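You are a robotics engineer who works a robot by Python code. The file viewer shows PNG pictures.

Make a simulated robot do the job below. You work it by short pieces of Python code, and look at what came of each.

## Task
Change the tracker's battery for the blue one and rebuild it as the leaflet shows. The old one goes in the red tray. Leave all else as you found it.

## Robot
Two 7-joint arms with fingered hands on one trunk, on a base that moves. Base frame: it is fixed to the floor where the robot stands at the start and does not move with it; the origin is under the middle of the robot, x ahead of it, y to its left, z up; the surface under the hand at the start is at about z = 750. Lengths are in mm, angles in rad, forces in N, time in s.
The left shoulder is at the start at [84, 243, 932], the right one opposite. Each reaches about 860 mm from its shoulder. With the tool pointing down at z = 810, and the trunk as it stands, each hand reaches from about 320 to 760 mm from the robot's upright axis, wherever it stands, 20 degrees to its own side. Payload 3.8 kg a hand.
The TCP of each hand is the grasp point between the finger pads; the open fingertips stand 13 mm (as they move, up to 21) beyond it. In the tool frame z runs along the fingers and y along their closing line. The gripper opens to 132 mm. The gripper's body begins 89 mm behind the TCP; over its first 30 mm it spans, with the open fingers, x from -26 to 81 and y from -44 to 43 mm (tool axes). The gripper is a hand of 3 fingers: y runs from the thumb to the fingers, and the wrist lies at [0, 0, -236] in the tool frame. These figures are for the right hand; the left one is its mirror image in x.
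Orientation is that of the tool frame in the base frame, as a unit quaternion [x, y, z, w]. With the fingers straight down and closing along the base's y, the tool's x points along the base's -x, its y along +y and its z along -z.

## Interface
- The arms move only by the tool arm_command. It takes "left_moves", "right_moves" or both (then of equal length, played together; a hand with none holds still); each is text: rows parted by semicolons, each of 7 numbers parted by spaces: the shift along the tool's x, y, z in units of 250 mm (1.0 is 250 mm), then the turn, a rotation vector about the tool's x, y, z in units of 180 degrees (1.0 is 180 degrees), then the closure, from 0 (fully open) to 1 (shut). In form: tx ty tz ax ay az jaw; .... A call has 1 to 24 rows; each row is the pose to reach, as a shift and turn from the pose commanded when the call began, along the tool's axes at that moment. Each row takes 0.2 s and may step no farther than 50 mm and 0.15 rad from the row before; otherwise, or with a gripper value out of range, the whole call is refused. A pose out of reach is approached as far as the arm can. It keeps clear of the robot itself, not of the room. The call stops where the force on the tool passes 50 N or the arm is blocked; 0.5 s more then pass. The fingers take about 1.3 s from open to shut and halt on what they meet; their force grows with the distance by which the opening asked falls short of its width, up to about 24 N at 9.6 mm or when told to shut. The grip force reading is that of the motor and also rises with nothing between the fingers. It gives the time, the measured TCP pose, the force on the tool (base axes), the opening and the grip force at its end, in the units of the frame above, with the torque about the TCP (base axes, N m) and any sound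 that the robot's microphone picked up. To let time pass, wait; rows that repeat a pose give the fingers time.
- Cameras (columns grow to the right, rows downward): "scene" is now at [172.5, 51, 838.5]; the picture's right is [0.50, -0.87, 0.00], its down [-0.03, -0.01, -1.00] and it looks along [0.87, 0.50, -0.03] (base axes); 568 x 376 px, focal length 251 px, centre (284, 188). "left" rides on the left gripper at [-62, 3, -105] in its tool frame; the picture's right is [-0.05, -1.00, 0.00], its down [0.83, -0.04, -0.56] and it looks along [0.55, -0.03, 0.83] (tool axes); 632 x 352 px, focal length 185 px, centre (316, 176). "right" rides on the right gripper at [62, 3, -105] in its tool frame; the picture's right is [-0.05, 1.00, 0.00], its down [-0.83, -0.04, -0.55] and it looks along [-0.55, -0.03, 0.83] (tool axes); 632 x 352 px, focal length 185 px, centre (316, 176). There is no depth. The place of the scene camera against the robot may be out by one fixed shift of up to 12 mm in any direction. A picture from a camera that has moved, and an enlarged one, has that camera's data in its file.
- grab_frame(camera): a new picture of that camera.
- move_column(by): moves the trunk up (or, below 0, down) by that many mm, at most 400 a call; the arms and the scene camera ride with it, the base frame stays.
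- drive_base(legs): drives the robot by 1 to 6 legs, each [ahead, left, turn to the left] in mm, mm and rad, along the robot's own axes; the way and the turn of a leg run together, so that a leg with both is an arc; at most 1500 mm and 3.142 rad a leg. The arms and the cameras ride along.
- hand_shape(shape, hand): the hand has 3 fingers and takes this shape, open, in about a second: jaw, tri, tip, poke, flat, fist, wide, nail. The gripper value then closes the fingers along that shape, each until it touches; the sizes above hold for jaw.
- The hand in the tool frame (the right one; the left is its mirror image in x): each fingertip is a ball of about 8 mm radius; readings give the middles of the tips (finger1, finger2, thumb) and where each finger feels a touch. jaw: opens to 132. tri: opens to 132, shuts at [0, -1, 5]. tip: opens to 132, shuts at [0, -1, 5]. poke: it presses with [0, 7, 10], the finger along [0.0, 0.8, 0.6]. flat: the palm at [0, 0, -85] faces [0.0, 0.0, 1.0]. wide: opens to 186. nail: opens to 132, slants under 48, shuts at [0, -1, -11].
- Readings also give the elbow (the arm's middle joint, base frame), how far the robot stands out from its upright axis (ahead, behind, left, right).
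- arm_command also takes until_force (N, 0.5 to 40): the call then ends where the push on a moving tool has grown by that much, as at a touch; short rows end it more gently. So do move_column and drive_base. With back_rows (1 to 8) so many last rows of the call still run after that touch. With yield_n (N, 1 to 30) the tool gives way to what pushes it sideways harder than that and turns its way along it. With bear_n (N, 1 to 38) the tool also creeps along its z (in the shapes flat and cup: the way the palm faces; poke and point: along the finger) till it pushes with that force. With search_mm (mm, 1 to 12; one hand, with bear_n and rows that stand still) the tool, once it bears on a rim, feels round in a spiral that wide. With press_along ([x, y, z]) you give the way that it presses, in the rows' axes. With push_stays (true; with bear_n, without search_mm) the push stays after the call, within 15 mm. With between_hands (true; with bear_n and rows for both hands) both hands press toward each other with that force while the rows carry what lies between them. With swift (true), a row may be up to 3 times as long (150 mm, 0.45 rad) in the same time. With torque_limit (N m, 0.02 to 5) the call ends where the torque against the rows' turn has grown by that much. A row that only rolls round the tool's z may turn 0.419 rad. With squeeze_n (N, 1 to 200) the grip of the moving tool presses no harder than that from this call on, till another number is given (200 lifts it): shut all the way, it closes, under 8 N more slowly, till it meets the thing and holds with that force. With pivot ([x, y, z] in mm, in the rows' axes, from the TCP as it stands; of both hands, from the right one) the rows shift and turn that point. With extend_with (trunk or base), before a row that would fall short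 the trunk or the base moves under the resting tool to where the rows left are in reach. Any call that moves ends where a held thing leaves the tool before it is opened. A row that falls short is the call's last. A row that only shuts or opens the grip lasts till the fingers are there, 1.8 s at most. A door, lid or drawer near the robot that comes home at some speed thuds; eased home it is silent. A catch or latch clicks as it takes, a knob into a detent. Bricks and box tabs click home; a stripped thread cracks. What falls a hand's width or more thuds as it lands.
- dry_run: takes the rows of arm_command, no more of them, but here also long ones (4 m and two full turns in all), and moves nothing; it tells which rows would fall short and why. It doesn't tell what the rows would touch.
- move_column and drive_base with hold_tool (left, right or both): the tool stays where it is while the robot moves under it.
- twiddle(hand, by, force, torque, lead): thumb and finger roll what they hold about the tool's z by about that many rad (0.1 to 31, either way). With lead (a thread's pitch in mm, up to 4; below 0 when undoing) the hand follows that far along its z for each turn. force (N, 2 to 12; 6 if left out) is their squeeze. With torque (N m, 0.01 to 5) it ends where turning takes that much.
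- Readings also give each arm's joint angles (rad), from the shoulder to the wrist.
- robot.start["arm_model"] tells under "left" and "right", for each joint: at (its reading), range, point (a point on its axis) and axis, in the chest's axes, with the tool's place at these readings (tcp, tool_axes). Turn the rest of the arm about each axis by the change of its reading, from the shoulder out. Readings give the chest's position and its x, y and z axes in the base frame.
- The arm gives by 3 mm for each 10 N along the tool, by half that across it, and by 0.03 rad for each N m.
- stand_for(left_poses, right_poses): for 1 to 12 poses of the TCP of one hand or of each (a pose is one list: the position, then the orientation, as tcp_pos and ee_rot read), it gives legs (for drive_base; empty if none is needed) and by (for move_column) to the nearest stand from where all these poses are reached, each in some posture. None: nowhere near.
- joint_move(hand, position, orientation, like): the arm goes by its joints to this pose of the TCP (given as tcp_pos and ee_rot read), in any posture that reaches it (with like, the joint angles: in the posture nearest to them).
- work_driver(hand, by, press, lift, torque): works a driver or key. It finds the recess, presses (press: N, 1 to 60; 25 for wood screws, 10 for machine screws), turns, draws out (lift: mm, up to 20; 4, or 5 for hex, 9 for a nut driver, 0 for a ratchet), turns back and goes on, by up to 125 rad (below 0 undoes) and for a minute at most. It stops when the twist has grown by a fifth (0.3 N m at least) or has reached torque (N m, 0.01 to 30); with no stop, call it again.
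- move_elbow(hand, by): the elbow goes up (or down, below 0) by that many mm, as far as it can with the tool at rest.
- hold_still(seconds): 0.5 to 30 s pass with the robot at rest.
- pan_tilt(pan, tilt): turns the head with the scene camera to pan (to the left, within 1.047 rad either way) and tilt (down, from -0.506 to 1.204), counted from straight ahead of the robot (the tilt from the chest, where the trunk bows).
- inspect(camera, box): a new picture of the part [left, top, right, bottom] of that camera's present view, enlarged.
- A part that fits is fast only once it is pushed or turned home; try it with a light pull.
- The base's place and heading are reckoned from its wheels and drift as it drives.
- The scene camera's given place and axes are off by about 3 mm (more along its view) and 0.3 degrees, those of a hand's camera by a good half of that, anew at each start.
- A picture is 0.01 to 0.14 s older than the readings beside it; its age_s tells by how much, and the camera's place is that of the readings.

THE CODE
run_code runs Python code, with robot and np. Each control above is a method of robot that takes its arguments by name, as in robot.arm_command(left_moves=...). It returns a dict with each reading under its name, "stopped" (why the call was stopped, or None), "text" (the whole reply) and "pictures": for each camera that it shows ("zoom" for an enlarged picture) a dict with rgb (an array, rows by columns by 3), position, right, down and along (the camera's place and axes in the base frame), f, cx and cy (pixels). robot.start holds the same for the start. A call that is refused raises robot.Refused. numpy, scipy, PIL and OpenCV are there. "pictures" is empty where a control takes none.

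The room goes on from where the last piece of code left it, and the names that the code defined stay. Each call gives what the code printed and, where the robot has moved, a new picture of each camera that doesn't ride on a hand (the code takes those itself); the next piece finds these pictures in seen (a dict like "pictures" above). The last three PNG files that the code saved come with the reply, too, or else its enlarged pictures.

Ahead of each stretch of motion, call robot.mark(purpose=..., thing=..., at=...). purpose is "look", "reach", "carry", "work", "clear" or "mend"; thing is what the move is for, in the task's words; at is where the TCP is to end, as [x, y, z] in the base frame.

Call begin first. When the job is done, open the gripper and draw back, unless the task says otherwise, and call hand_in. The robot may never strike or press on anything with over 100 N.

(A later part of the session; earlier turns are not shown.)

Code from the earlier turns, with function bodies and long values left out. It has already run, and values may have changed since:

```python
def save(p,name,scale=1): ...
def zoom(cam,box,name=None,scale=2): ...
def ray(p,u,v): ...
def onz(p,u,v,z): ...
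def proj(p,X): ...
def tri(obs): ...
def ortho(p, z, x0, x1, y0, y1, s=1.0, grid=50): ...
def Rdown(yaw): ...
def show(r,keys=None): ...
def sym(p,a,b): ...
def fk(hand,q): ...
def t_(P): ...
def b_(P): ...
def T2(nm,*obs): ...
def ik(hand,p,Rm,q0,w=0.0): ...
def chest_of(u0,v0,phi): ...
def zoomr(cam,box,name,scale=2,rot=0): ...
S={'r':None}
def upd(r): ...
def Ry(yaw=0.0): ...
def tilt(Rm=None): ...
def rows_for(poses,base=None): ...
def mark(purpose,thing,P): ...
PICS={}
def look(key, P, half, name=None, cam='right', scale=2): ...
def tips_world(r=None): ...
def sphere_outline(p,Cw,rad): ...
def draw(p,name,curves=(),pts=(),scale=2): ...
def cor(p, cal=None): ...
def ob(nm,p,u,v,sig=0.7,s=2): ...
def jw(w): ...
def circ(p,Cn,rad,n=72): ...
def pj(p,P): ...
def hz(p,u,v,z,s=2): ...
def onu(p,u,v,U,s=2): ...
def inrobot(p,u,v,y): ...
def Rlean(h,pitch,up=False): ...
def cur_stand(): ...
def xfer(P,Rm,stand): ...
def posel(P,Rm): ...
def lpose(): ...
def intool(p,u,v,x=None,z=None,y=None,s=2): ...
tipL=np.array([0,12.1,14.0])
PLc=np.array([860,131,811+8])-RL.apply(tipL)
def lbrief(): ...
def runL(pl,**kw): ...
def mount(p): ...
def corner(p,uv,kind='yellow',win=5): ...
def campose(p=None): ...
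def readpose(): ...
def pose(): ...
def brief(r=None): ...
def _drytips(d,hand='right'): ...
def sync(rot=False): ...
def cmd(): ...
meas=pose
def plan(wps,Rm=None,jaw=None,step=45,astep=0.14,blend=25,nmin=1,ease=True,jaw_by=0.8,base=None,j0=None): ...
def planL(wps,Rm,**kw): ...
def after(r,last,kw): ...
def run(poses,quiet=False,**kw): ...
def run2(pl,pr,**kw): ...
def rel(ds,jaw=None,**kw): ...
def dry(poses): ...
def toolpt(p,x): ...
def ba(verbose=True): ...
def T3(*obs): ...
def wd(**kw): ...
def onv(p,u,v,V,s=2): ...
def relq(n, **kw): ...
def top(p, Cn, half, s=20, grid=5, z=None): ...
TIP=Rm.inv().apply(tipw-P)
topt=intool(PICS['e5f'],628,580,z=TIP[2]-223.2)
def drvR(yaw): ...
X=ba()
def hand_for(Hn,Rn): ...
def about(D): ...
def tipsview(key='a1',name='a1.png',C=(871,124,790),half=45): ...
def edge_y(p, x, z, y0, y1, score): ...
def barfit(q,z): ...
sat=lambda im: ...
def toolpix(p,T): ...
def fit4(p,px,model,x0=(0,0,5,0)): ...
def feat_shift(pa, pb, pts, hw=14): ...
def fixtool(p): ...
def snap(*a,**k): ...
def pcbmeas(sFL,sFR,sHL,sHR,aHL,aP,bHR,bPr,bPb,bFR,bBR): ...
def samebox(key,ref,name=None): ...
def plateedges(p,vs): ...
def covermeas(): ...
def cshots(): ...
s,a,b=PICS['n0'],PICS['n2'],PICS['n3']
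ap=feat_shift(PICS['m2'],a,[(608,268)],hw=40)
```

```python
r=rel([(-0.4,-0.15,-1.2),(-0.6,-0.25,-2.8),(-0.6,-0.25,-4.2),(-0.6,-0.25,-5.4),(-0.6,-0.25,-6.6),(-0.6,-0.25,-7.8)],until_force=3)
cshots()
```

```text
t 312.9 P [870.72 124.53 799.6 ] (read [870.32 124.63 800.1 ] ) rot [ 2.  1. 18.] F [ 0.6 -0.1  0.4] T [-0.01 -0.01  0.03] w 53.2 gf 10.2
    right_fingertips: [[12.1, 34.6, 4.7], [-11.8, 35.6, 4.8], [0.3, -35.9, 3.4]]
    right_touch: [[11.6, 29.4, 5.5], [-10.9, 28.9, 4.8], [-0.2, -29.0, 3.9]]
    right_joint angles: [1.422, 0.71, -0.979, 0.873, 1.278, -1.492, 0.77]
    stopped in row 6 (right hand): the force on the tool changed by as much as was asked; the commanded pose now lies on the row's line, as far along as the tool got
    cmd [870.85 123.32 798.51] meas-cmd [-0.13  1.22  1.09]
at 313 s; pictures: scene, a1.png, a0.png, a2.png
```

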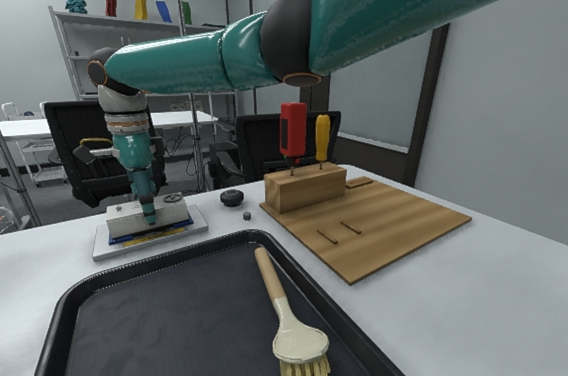

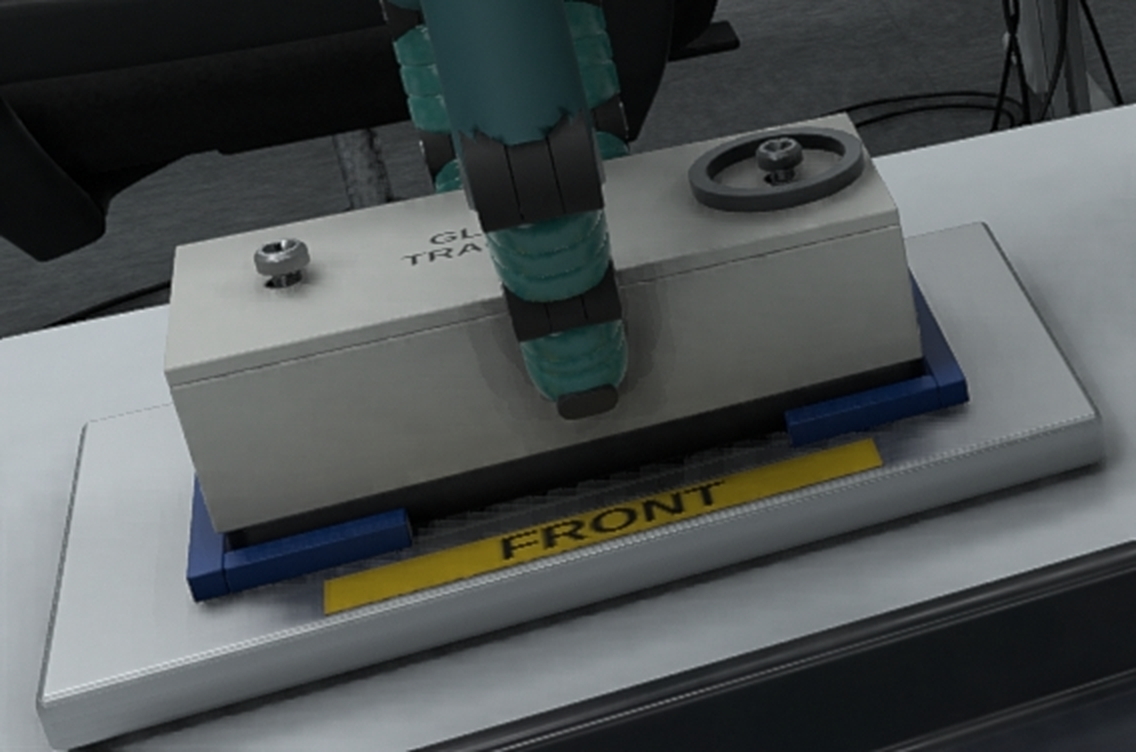

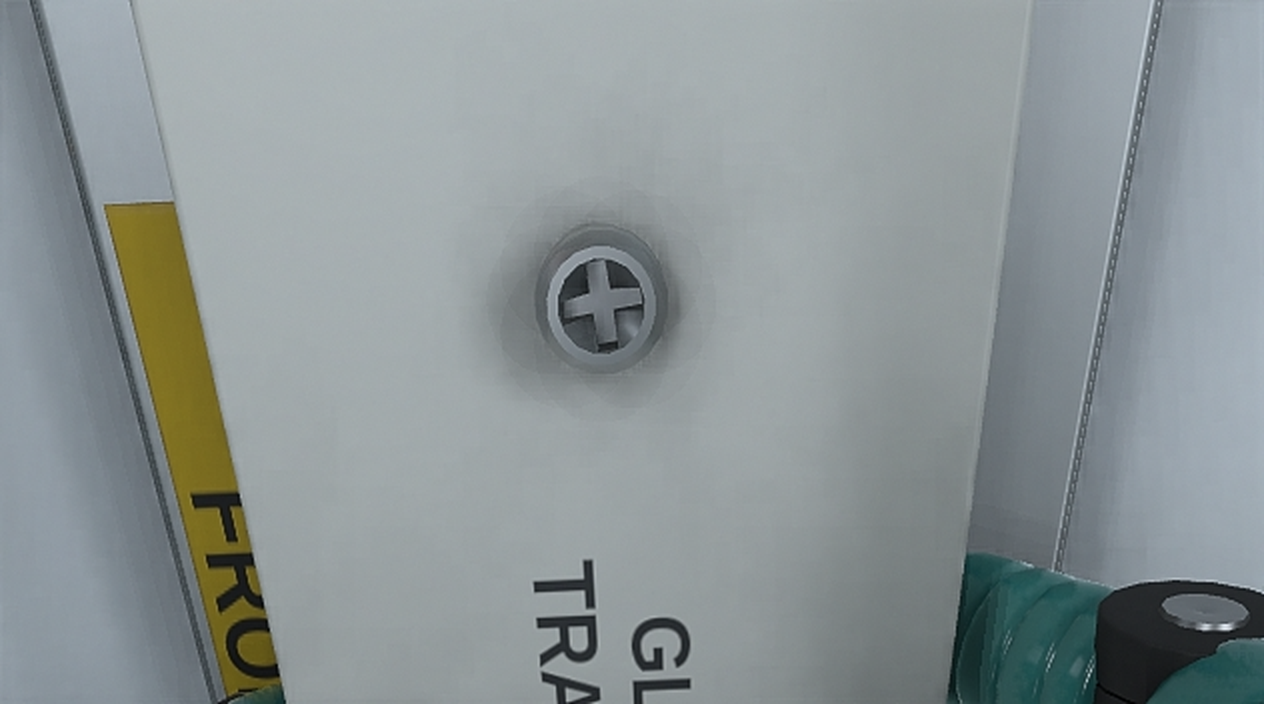

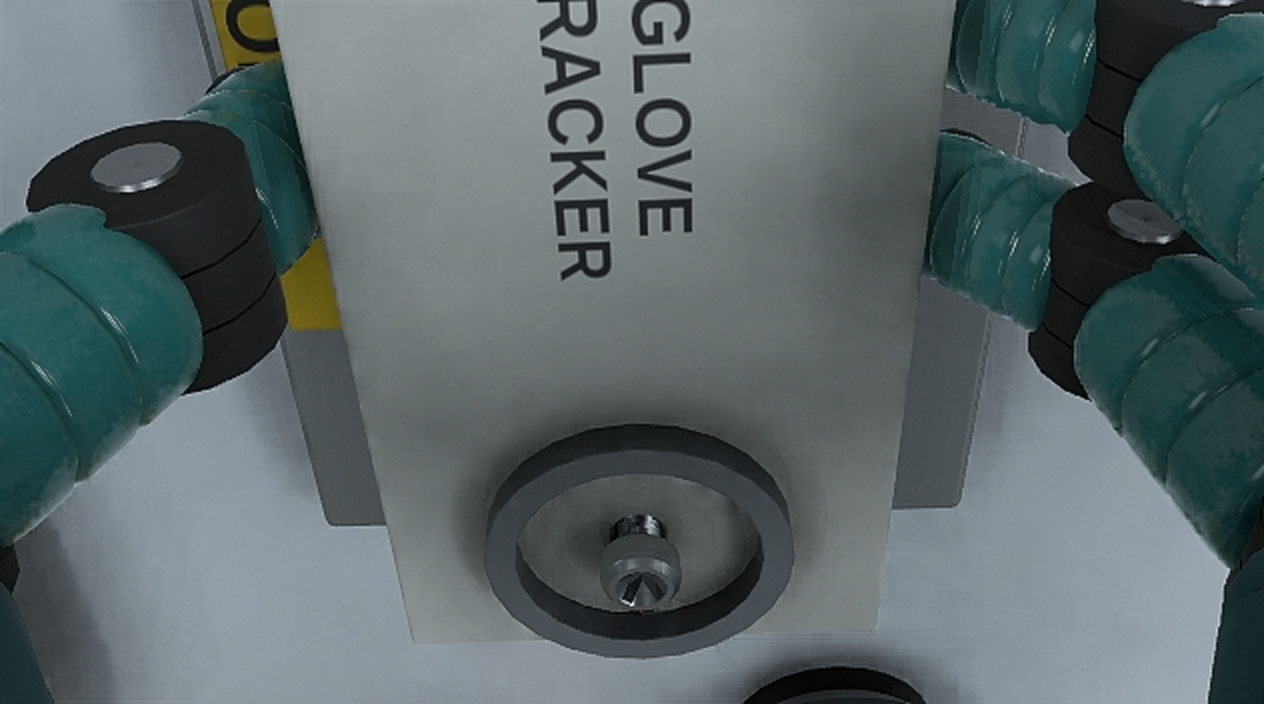

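```python
p0,Rm=cmd();mark('clear','cover',p0+[0,0,40])
run([(p0,Rm,jw(78))],quiet=True)
samebox('c0s','k1s');snap('c0',None)
mark('reach','electric screwdriver',(828,-171,918.3))
r=run(plan([p0+[0,0,42],(830,-20,915),(828,-95,918.3)],Ry(0.018),jw(78),blend=25,step=45))
snap('m1',None,'a0.png');look('m0',(827,-171,900),95,'a1.png',cam='scene');samebox('c1s','k1s','a2.png')
print(TIP,topt,[k for k in PICS][:80])
```

```text
t 316.3 P [827.31 -95.01 918.01] (read [827.36 -95.59 918.4 ] ) rot [ 2.  1. 17.] F [-0.2 -0.9  0.2] T [ 0.01 -0.01 -0.03] w 76.7 gf 0.0
    right_fingertips: [[12.3, 46.1, 5.0], [-12.0, 46.1, 5.0], [-0.1, -47.9, 3.4]]
    right_joint angles: [1.171, 1.384, -0.756, 1.464, 1.527, -1.632, 0.702]
    cmd [828.  -95.  918.3] meas-cmd [-0.69 -0.01 -0.29]
[  0.39  -1.43 152.87] [  0.67   0.91 -70.33] ['h0', 'h0z', 'h0a', 'h0b', 'h0c', 'f0a', 'f0b', 'f0s', 'h1', 'h1b', 'h1s', 'g1', 'g1s', 'g2s', 'g3s', 'l4', 'h2', 'h2a', 'h2s', 'h2c', 'h2t', 'l5', 'l5z', 'l6', 'l7', 'l8', 'h3', 'l9', 'l10', 'puckheld', 'c1', 'l11', 'c2', 'c3', 'capheld', 'capheld2', 's1a', 's1b', 's1s', 'cappk', 'd0', 'd0z', 'd0s', 'd1z', 'd1s', 'd2z', 'd2s', 'd3', 'd3z', 'd3s', 'd4z', 'd4s', 'd5z', 'd5s', 'd6z', 'd6s', 'd7z', 'd7s', 'd8a', 'd8b', 'd8s', 'd9z', 'd9s', 'd9r', 'd9l', 'd9L', 'd10s', 'l12', 'd11s', 'b1s', 'b1r', 'b1l', 'b2r', 'b2l', 'b3r', 'e1z', 'e1s', 'e2z', 'e2s', 'e3z']
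at 316 s; pictures: scene, a0.png, a1.png, a2.png
```

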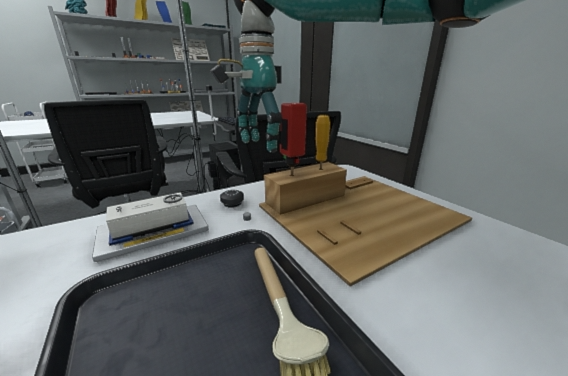

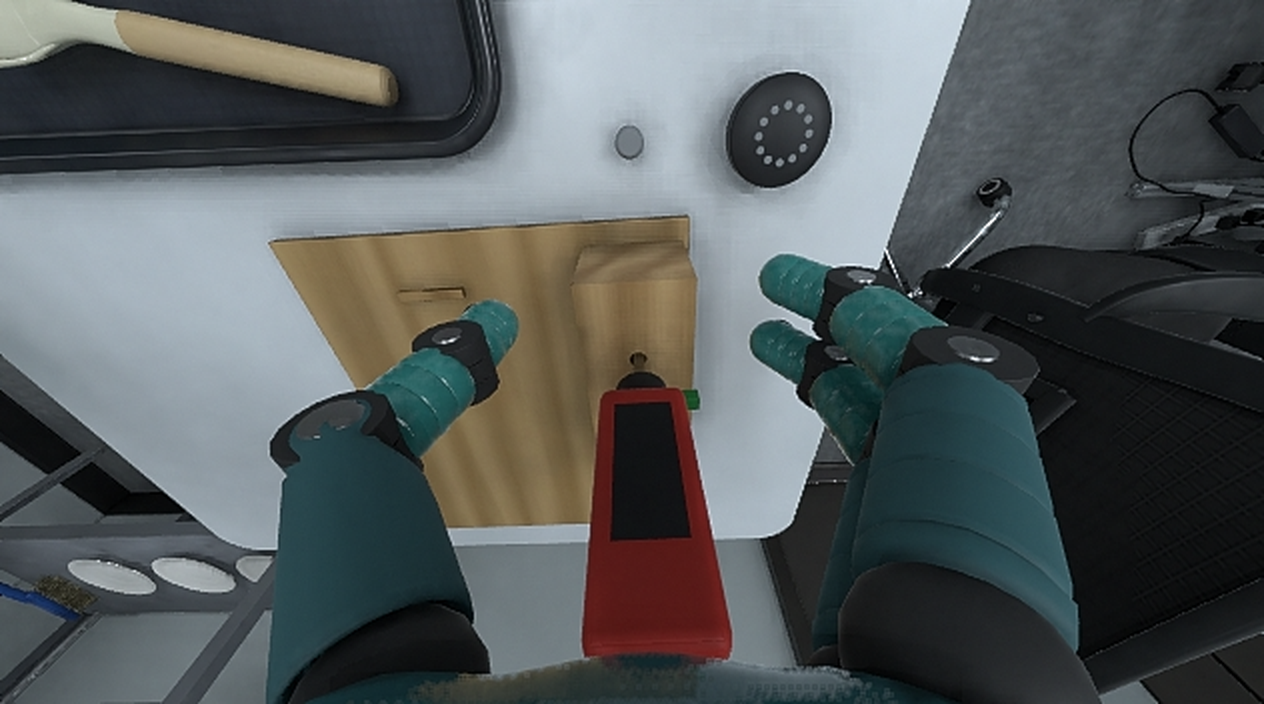

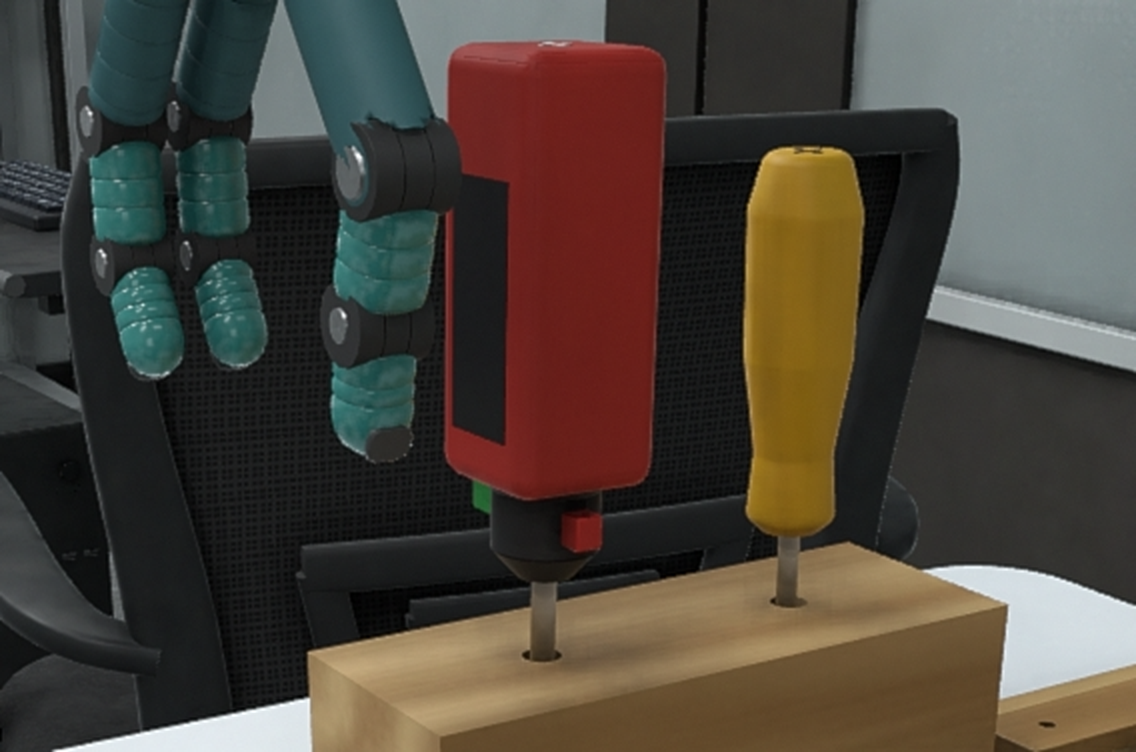

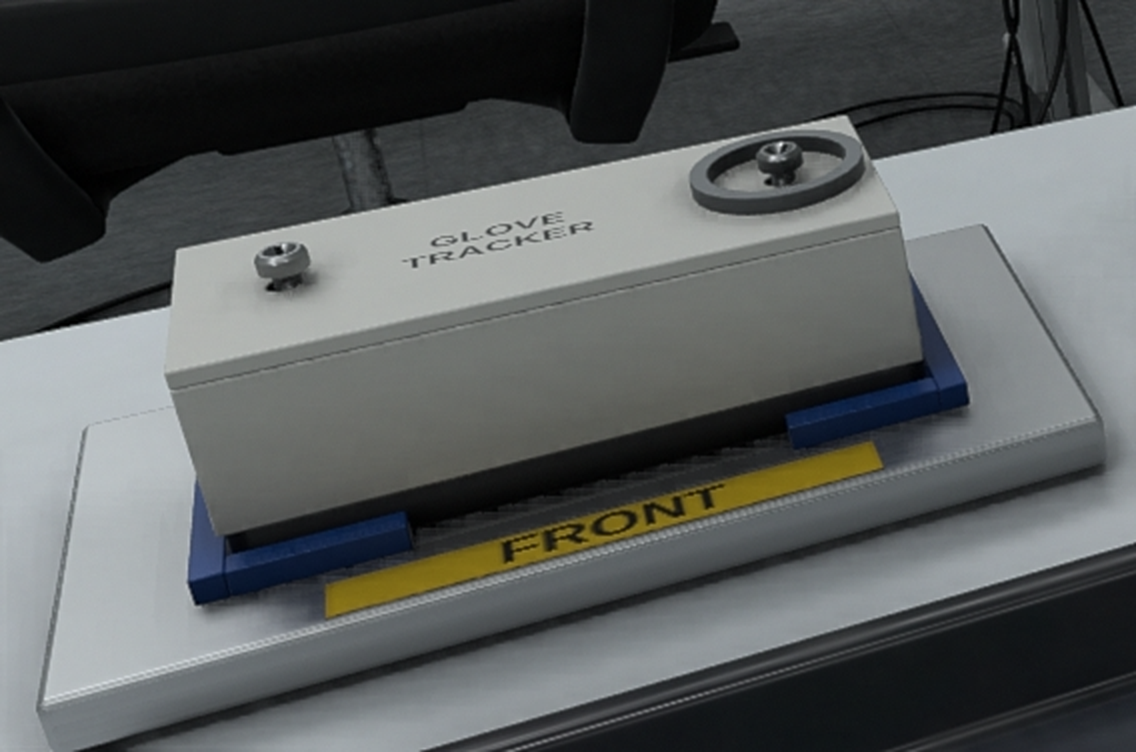

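```python
s,h=PICS['m0'],PICS['m1']
print('hole',T3((s,542,655),(h,638,358)))
print('top',onu(s,555,43,827.5).round(1),'nose',onu(s,544,582,827.2).round(1))
for V in [-151,-153]: print(V,[onv(h,*q,V).round(1).tolist() for q in [(584,635),(729,632),(601,400),(686,397)]])
print('pad',T3((s,508,182),(h,610,539)),T3((s,506,445),(h,615,404)),T3((s,453,427),(h,671,402)))
print({k:X[k].round(1) for k in ['padBB','padBF','padTB','padTF','redtop','redhole']})
```

```text
hole (array([ 827.08, -170.34,  830.04]), [1.56, 1.56])
top [ 827.5 -172.8  988. ] nose [ 827.2 -172.1  851.3]
-151 [[811.2, -151.0, 982.1], [849.3, -151.0, 982.0], [809.5, -151.0, 889.0], [849.6, -151.0, 888.5]]
-153 [[810.9, -153.0, 981.4], [849.7, -153.0, 981.3], [809.2, -153.0, 886.7], [850.0, -153.0, 886.2]]
pad (array([ 816.59, -152.73,  956.72]), [1.21, 1.21]) (array([ 815.9 , -152.01,  892.86]), [1.33, 1.33]) (array([ 842.06, -151.87,  892.08]), [0.91, 0.91])
{'padBB': array([ 840. , -150.6,  893.1]), 'padBF': array([ 814.1, -151.1,  893.3]), 'padTB': array([ 840.4, -150.6,  957. ]), 'padTF': array([ 814.3, -151. ,  957.5]), 'redtop': array([ 828.1, -172.1,  987.5]), 'redhole': array([ 826.9, -171.5,  830.7])}
at 316 s; pictures: none, as the robot has not moved
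```

```python
Rd=Ry(0.018)
r=run(plan([(829.8,-150,918.3),(829.8,-172.2,918.3)],Rd,jw(62),step=22,blend=10),quiet=True)
r=rel([(0,0,0)],jaw=1.0,squeeze_n=200)
look('m0',(827,-171,900),95,'a1.png',cam='scene');snap('m1',None,'a0.png')
```

```text
t 319.3 P [ 830.14 -171.73  917.77] (read [ 830.11 -171.56  917.9 ] ) rot [ 3.  0. 16.] F [-0.9  1.   0.1] T [ 0.   -0.02 -0.03] w 36.9 gf 23.7
    right_mean force: [-0.16, 0.07, 0.24]
    right_fingertips: [[11.9, 26.4, 5.6], [-12.0, 26.2, 4.8], [-0.1, -27.5, 3.5]]
    right_touch: [[12.6, 19.4, 4.4], [-11.9, 19.6, 5.0], [0.0, -22.2, 4.4]]
    right_joint angles: [1.065, 1.499, -0.716, 1.391, 1.583, -1.581, 0.517]
    cmd [ 829.8 -172.2  918.3] meas-cmd [ 0.34  0.47 -0.53]
at 319 s; pictures: scene, a1.png, a0.png
```

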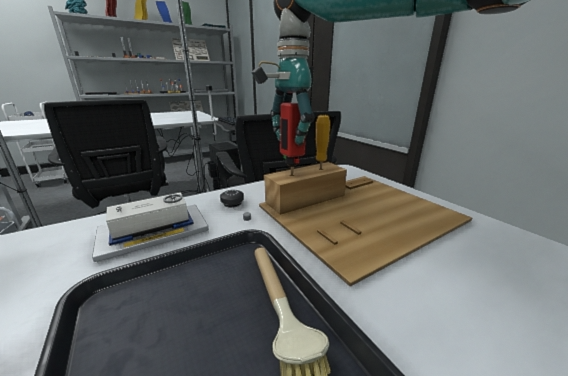

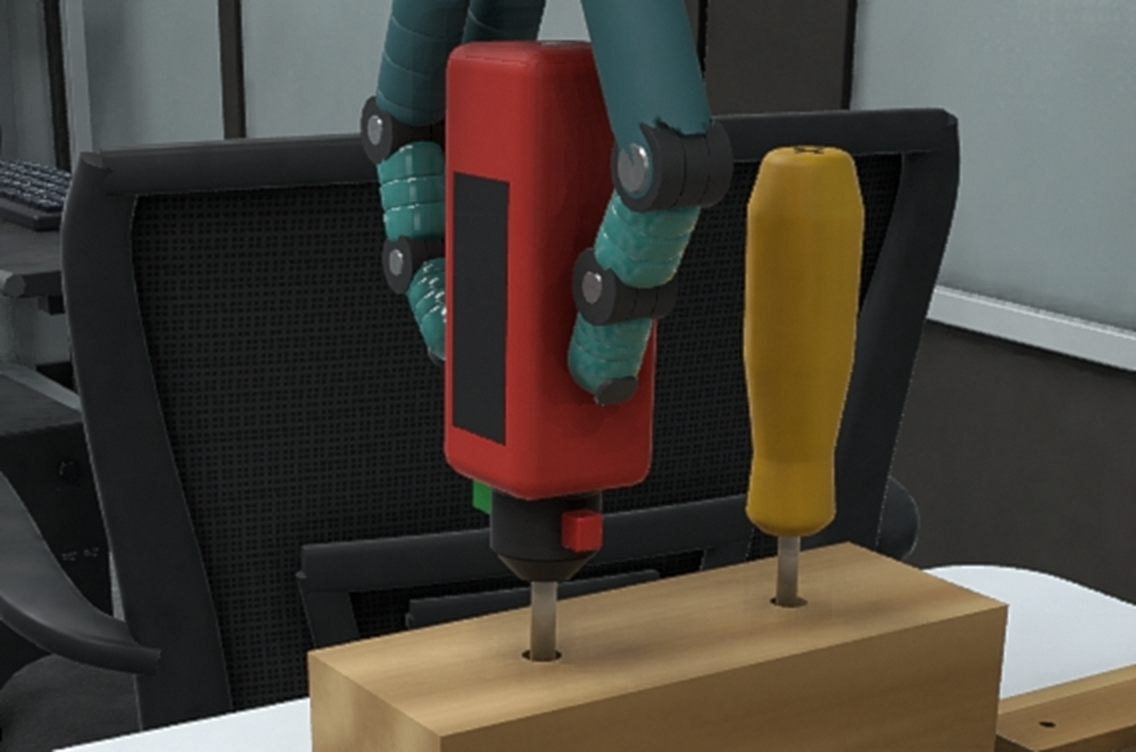

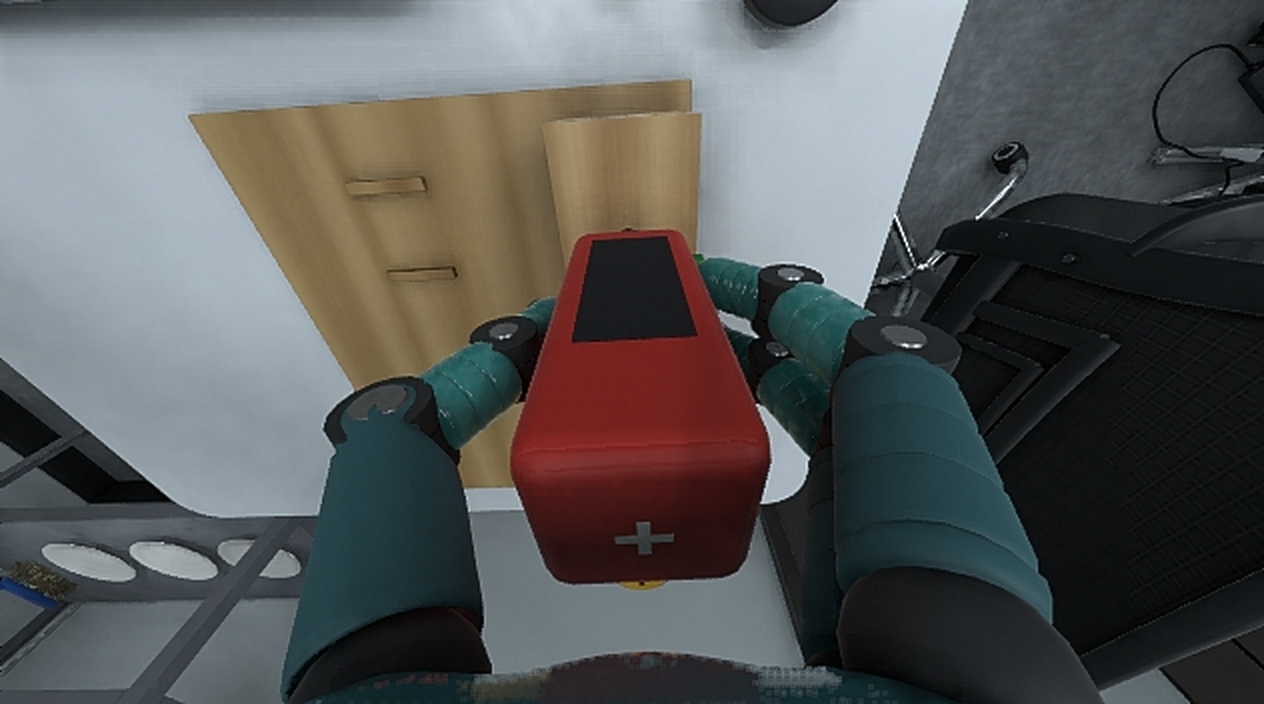

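```python
RL=Rlean(-0.3,0.5,True)
HOV=np.array([872,60,985.]);R90=Ry(np.pi/2)
f1=np.array(S['r']['left_fingertips'][0]);print(S['r']['left_fingertips'])
barend=HOV+R90.apply([0.5,30.5,47.5]);print(barend)
PLpre=barend+[0,8+16,0]-RL.apply(f1);print(PLpre,'left cam',PLpre+RL.apply([-62,3,-105]),'right cam',HOV+R90.apply([62,3,-105]))
p0,Rm=cmd()
up=plan([p0+[-1,0,78]],Rm,step=22,ease=False);up=[(p0+[0,0,5],Rm,1.0)]+up
rest=plan([p0+[0,25,92],HOV],R90,base=(up[-1][0],Rm),blend=20,step=35,astep=0.14)
pr=up+rest;pl=planL([(650,350,945),PLpre+[-40,45,5],PLpre],RL,blend=60,nmin=len(pr));print(len(pr),len(pl))
print(robot.dry_run(left_moves=rows_for(pl,lpose()),right_moves=rows_for(pr,cmd()))['text'])
```

```text
[[-11.5, 12.3, 15.5], [11.9, 11.1, 14.1], [0.2, 35.5, -8.3]]
[871.5  90.5 937.5]
[856.27 131.25 934.14] left cam [751.29  98.82 987.11] right cam [ 810.   63. 1090.]
19 19
every row is in reach
left fingertips at the last pose, as now bent (base frame): [[774.0, 414.0, 938.0], [771.0, 438.0, 937.0], [765.0, 426.0, 969.0]]
right fingertips at the last pose, as now bent (base frame): [[774.0, 384.0, 980.0], [796.0, 393.0, 980.0], [804.0, 338.0, 981.0]]
at 319 s; pictures: scene
```

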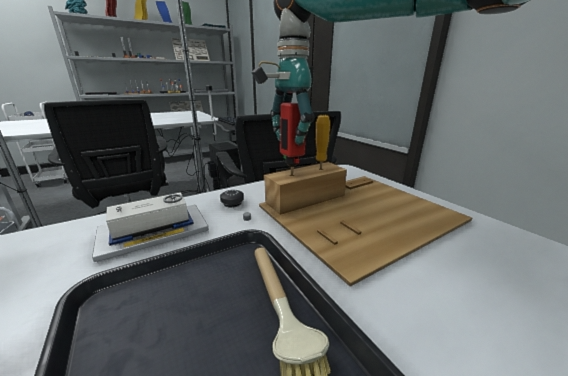

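```python
RLb=Rlean(-0.6,0.25,True);HOV=np.array([815,30,995.])
barend=HOV+R90.apply([0.0,30.5,47.5])
PLpre=barend+[0,8+16,-0.5]-RLb.apply(f1);print(barend,PLpre,'left cam',PLpre+RLb.apply([-62,3,-105]),'thumb',PLpre+RLb.apply([0.2,35.5,-8.3]))
rest=plan([p0+[0,25,92],HOV],R90,base=(up[-1][0],Rm),blend=20,step=35,astep=0.14)
pr=up+rest;pl=planL([(640,340,945),PLpre+[-30,45,3],PLpre],RLb,blend=60,nmin=len(pr));print(len(pr),len(pl))
t=robot.dry_run(left_moves=rows_for(pl,lpose()),right_moves=rows_for(pr,cmd()))['text'];print(t)
if t.startswith('every'):
    mark('carry','electric screwdriver',HOV)
    r=run2(pl,pr)
    look('m0',HOV+[0,20,-60],75,'a1.png',cam='scene');snap('m1',None,'a0.png');look('m2',barend,45,'a2.png',cam='left')
```

```text
[815.   60.5 947.5] [806.59 104.19 938.92] left cam [688.23 110.04 967.8 ] thumb [807.31 103.94 975.37]
19 19
every row is in reach
left fingertips at the last pose, as now bent (base frame): [[732.0, 367.0, 947.0], [736.0, 390.0, 946.0], [719.0, 382.0, 975.0]]
right fingertips at the last pose, as now bent (base frame): [[731.0, 336.0, 990.0], [754.0, 345.0, 990.0], [761.0, 290.0, 991.0]]
t 323.6 L [807.29 104.92 938.1 ] tips [[815.7, 85.3, 946.2], [827.5, 105.5, 945.4], [807.9, 104.7, 974.6]] F [ 0.4  0.2 -0.5] q [1.386, 0.298, -1.171, 1.435, 0.136, -0.457, 1.009] touch None stop None chest [139.7, 198.5, 1147.3] head [-0.899, 0.401]
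t 323.6 P [815.9   30.08 995.48] (read [816.22  30.04 995.7 ] ) rot [   1.    3. 1570.] F [-0.  -0.3 -3.3] T [ 0.01 -0.01 -0.04] w 36.7 gf 23.4
    right_fingertips: [[11.9, 26.4, 5.6], [-12.0, 26.2, 4.8], [-0.4, -27.1, 4.3]]
    right_touch: [[12.4, 21.0, 4.6], [-12.3, 20.9, 5.8], [-0.2, -21.2, 4.7]]
    right_joint angles: [1.506, 1.18, -0.859, 1.445, 1.539, -1.822, -0.602]
    cmd [815.  30. 995.] meas-cmd [0.9  0.08 0.48]
at 324 s; pictures: scene, a1.png, a0.png, a2.png
```

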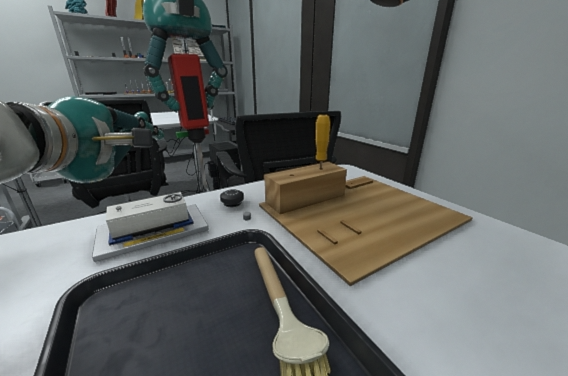

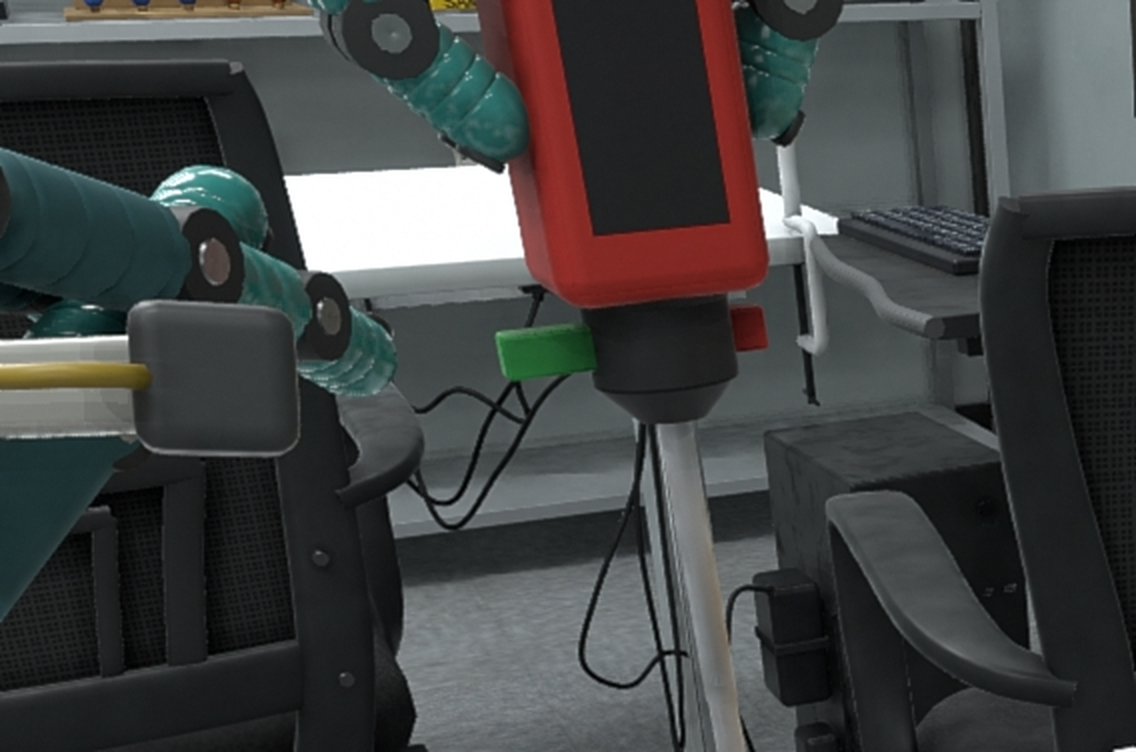

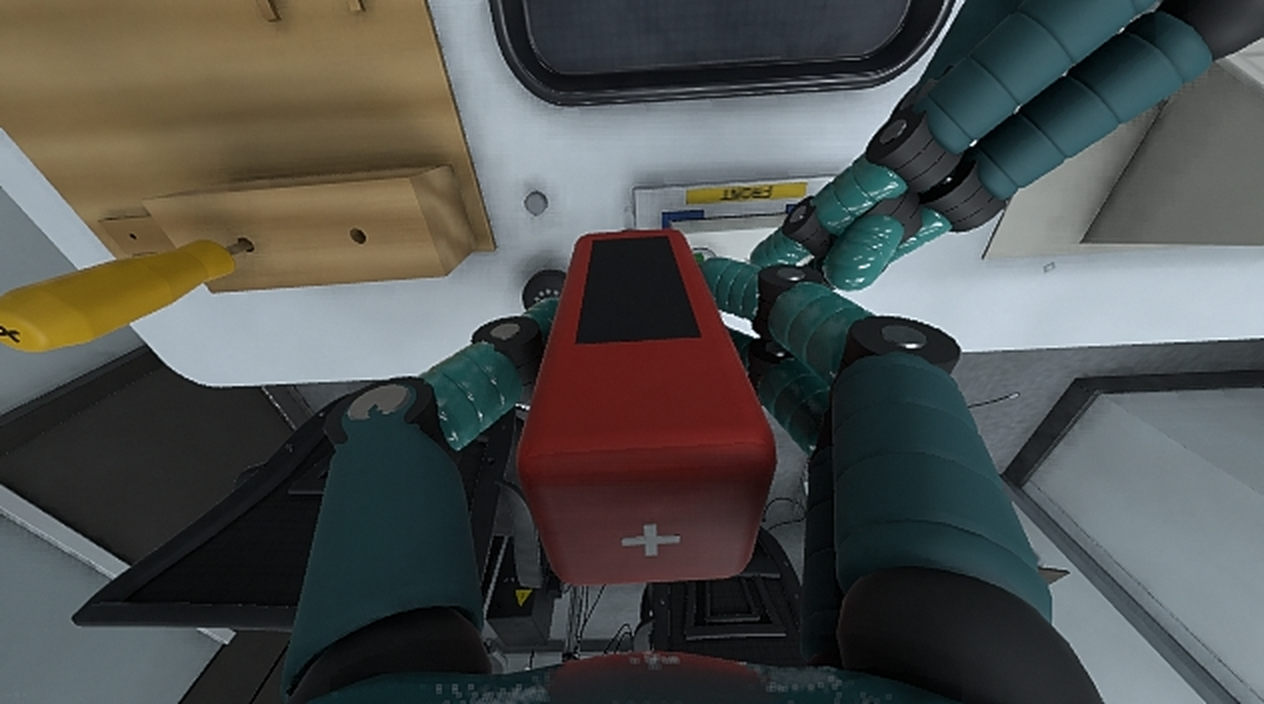

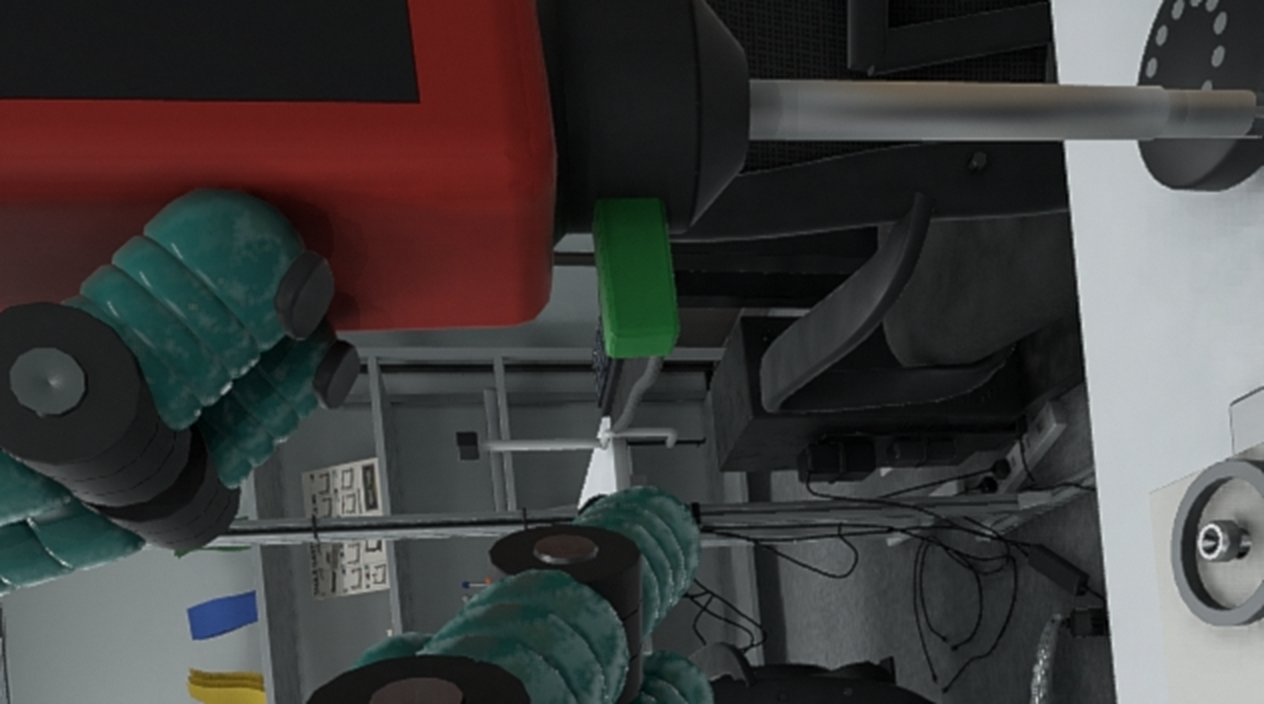

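```python
print(S.keys())
brief(); lbrief()
```

```text
dict_keys(['r', 'jaw', 'cR', 'cP'])
t 323.6 P [815.9   30.08 995.48] (read [816.22  30.04 995.7 ] ) rot [   1.    3. 1570.] F [-0.  -0.3 -3.3] T [ 0.01 -0.01 -0.04] w 36.7 gf 23.4
    right_fingertips: [[11.9, 26.4, 5.6], [-12.0, 26.2, 4.8], [-0.4, -27.1, 4.3]]
    right_touch: [[12.4, 21.0, 4.6], [-12.3, 20.9, 5.8], [-0.2, -21.2, 4.7]]
    right_joint angles: [1.506, 1.18, -0.859, 1.445, 1.539, -1.822, -0.602]
t 323.6 L [807.29 104.92 938.1 ] tips [[815.7, 85.3, 946.2], [827.5, 105.5, 945.4], [807.9, 104.7, 974.6]] F [ 0.4  0.2 -0.5] q [1.386, 0.298, -1.171, 1.435, 0.136, -0.457, 1.009] touch None stop None chest [139.7, 198.5, 1147.3] head [-0.899, 0.401]
at 324 s; pictures: none, as the robot has not moved
```

```python
print(barend, f1)
look('b0',(815,55,950),55,'b0.png',cam='scene');
snap('b0r',[0,0,632,352],'b0r.png',cam='right');
```

```text
[815.   60.5 947.5] [-11.5  12.3  15.5]
at 324 s; pictures: b0.png, b0r.png
```

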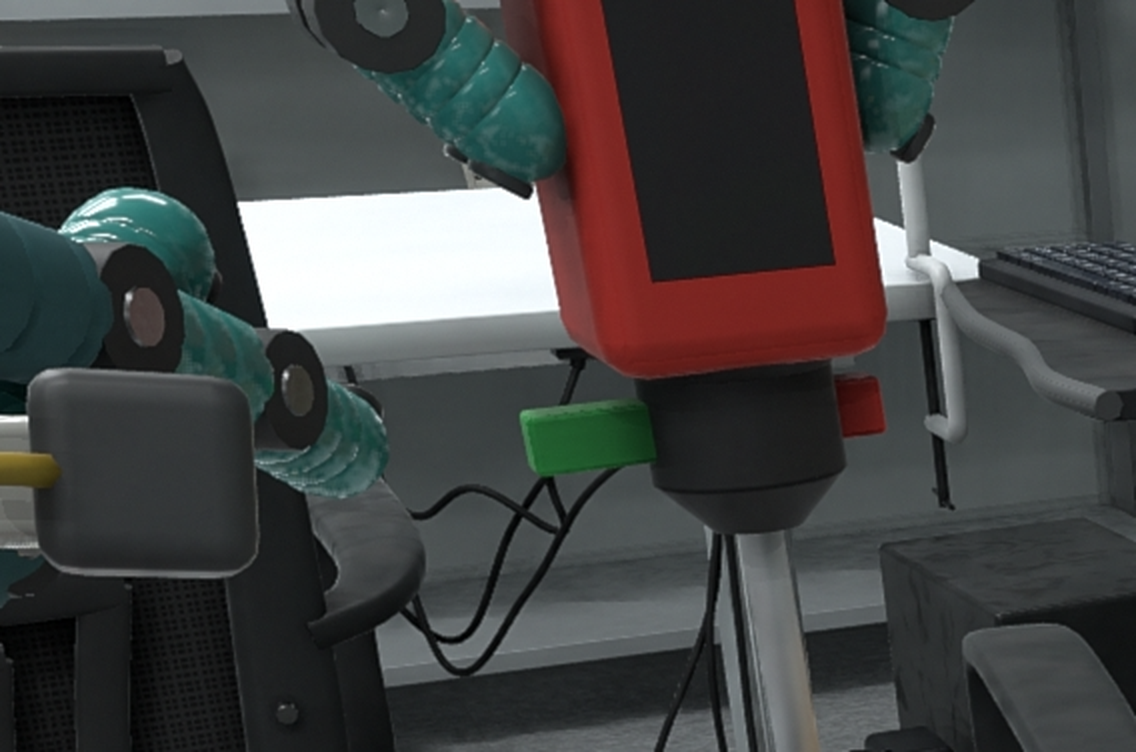

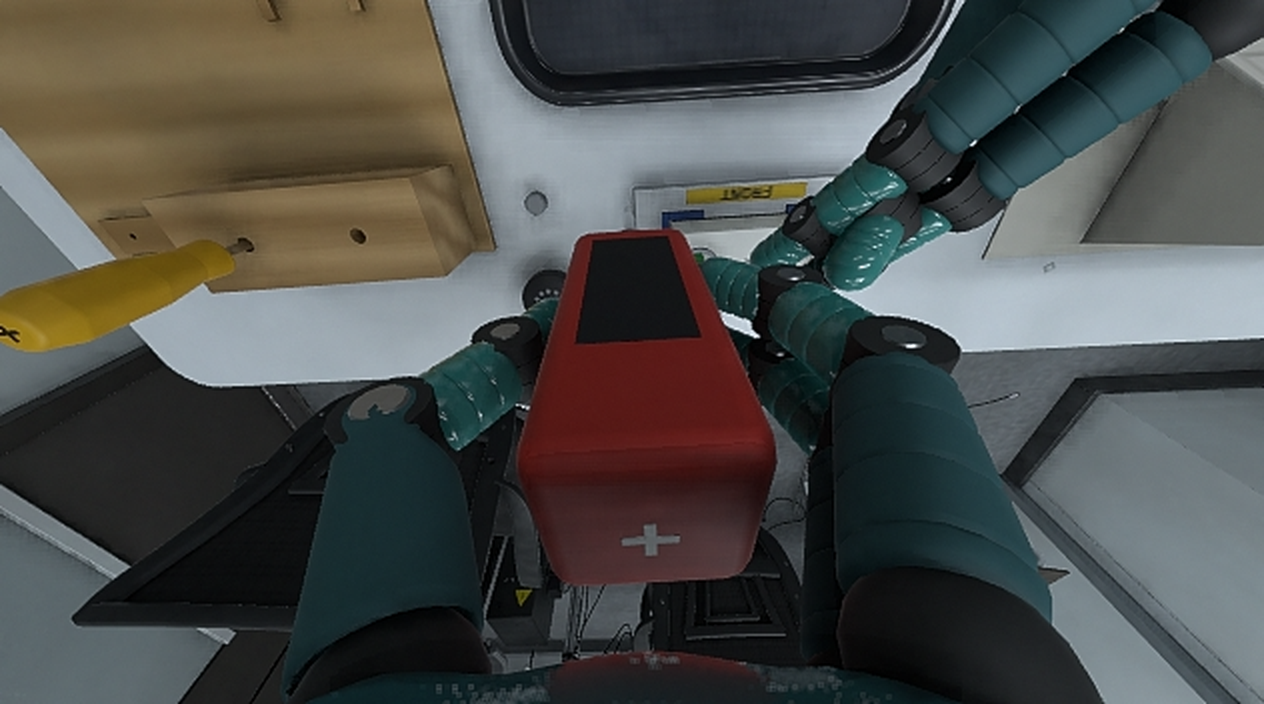

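```python
pL,RLn=lpose()
mark('work','direction bar of the driver',pL+[0,-26,1])
pl=[(pL+np.array([0,-d,min(1.0,d/10)]),RLn,0.0) for d in [5,10,14,17,20,23,25,27]]+[(pL+np.array([0,-d,1.0]),RLn,0.0) for d in [21,12]]
r=runL(pl,until_force=7,back_rows=2)
print(r['text'])
samebox('b1','b0','b1.png');
```

```text
t 326.2 L [806.37  92.01 938.  ] tips [[814.9, 72.4, 946.1], [826.6, 92.6, 945.3], [807.1, 91.8, 974.5]] F [-0.3 -0.5 -0.6] q [1.386, 0.26, -1.162, 1.41, 0.127, -0.471, 0.998] touch None stop None chest [139.8, 198.6, 1147.3] head [-0.899, 0.401]
t: 326.2
left_tcp_pos: [721.9, 370.9, 938.0]
left_ee_rot: [0.62, 0.489, 0.38, 0.482]
left_wrist_force: [-0.1, -0.6, -0.6]
left_ft_torque: [0.0, 0.0, 0.02]
left_grip_width: 0.2
left_finger_force: 0.1
left_shape: flat
left_fingertips: [[-11.5, 12.3, 15.5], [11.9, 11.1, 14.1], [0.2, 35.5, -8.3]]
left_joint angles: [1.386, 0.26, -1.162, 1.41, 0.127, -0.471, 0.998]
left_elbow: [244.1, 579.1, 1006.6]
right_tcp_pos: [752.8, 316.9, 995.4]
right_ee_rot: [-0.179, 0.984, 0.0, -0.001]
right_wrist_force: [0.1, 0.6, -2.3]
right_ft_torque: [0.02, -0.01, 0.0]
right_grip_width: 36.2
right_finger_force: 24.0
right_shape: jaw
right_fingertips: [[11.9, 26.4, 5.6], [-12.0, 26.2, 4.8], [-0.4, -27.1, 4.3]]
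right_touch: [[11.9, 21.0, 5.9], [-11.9, 21.3, 5.1], [-0.5, -20.3, 4.3]]
right_joint angles: [1.506, 1.18, -0.859, 1.445, 1.539, -1.82, -0.6]
right_elbow: [655.2, 42.9, 1158.9]
left joints allow a turn about the tool's z of: [6.109, -2.443]
trunk travel left (down, up): [-443.0, 39.0]
robot x, y, heading: [130.8, 191.5, 0.731]
stands out: [599.0, 280.0, 308.0, 532.0]
chest position: [139.8, 198.6, 1147.3]
chest axes: [[0.7111, 0.6418, -0.2872], [-0.67, 0.7424, 0.0], [0.2132, 0.1923, 0.9579]]
head pan, tilt: [-0.899, 0.401]
heard: click
at 326 s; pictures: scene, b1.png
```

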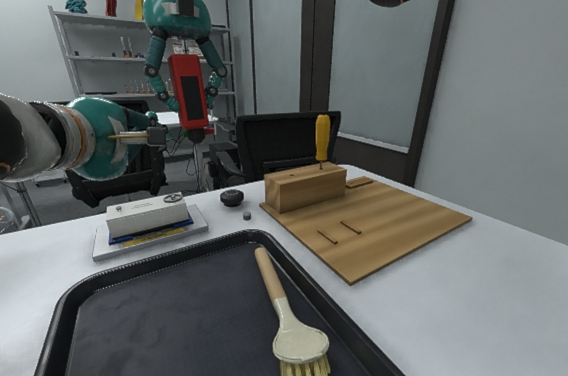

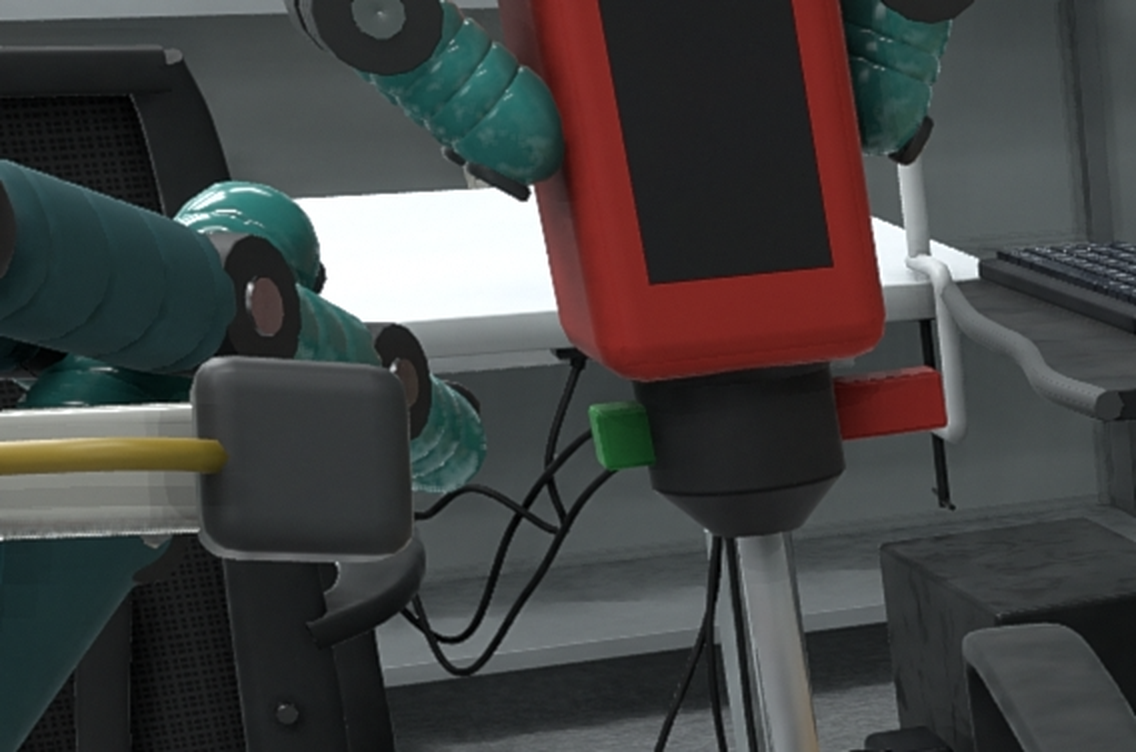

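```python
p=PICS['b1'];print('scene cam',t_(cor(p)['position']))
print(TIP,topt,HOV if 'HOV' in globals() else None)
print(PLc, RL.as_matrix().round(2), tipL)
# driver axis in this grip from the scene picture
look('d0',(815,30,900),75,'d0.png',cam='scene');
look('d0r',meas()[0]+meas()[1].apply(TIP),30,'d0r.png',cam='right');
for k in ['d0','d0r']:
    print(k,pj(PICS[k],meas()[0]+meas()[1].apply(TIP))*2)
print({k:v for k,v in X.items()})
```

```text
scene cam [ 369.05  114.71 1027.52]
[  0.39  -1.43 152.87] [  0.67   0.91 -70.33] [815.  30. 995.]
[842.72 136.35 815.09] [[ 0.3   0.46  0.84]
 [ 0.96 -0.14 -0.26]
 [ 0.    0.88 -0.48]] [ 0.  12.1 14. ]
d0 [593.5  657.63]
d0r [639.62 322.38]
{'blockBL': array([ 860.31, -117.72,  830.91]), 'brBL': array([905.64, 196.19, 769.19]), 'brBR': array([907.23,  53.33, 770.04]), 'brFL': array([834.83, 195.33, 769.2 ]), 'brFR': array([836.41,  52.22, 770.  ]), 'capTop': array([870.44, 170.31, 823.16]), 'coverBL': array([899.31, 189.8 , 810.08]), 'coverBL2': array([898.85, 189.62, 810.11]), 'coverFL': array([841.19, 189.05, 809.45]), 'coverFL2': array([840.98, 188.77, 809.97]), 'padBB': array([ 840.04, -150.58,  893.08]), 'padBF': array([ 814.11, -151.07,  893.26]), 'padTB': array([ 840.41, -150.56,  957.02]), 'padTF': array([ 814.33, -151.  ,  957.54]), 'pcbBL': array([893.21, 181.69, 798.49]), 'pcbBR': array([894.4 ,  67.35, 799.01]), 'pcbFL': array([847.37, 181.25, 797.88]), 'pcbFR': array([848.43,  66.81, 799.06]), 'postL': array([870.22, 170.61, 806.33]), 'postR': array([871.35,  77.93, 806.51]), 'puckTop': array([871.45,  77.81, 840.79]), 'redhole': array([ 826.86, -171.52,  830.71]), 'redtop': array([ 828.12, -172.07,  987.5 ]), 'scrL': array([870.13, 170.19, 814.37]), 'scrR': array([871.17,  77.89, 814.76]), 'yelL1': array([818.21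, 173.77, 763.82]), 'yelL2': array([830.29, 173.92, 763.92]), 'yelR1': array([819.28,  73.44, 764.55]), 'yelR2': array([831.22,  73.43, 764.4 ]), 'yeltop': array([ 828.82, -252.99,  958.21]), 'newbat': array([ 605.31, -414.56,  770.15])}
at 326 s; pictures: d0.png, d0r.png
```

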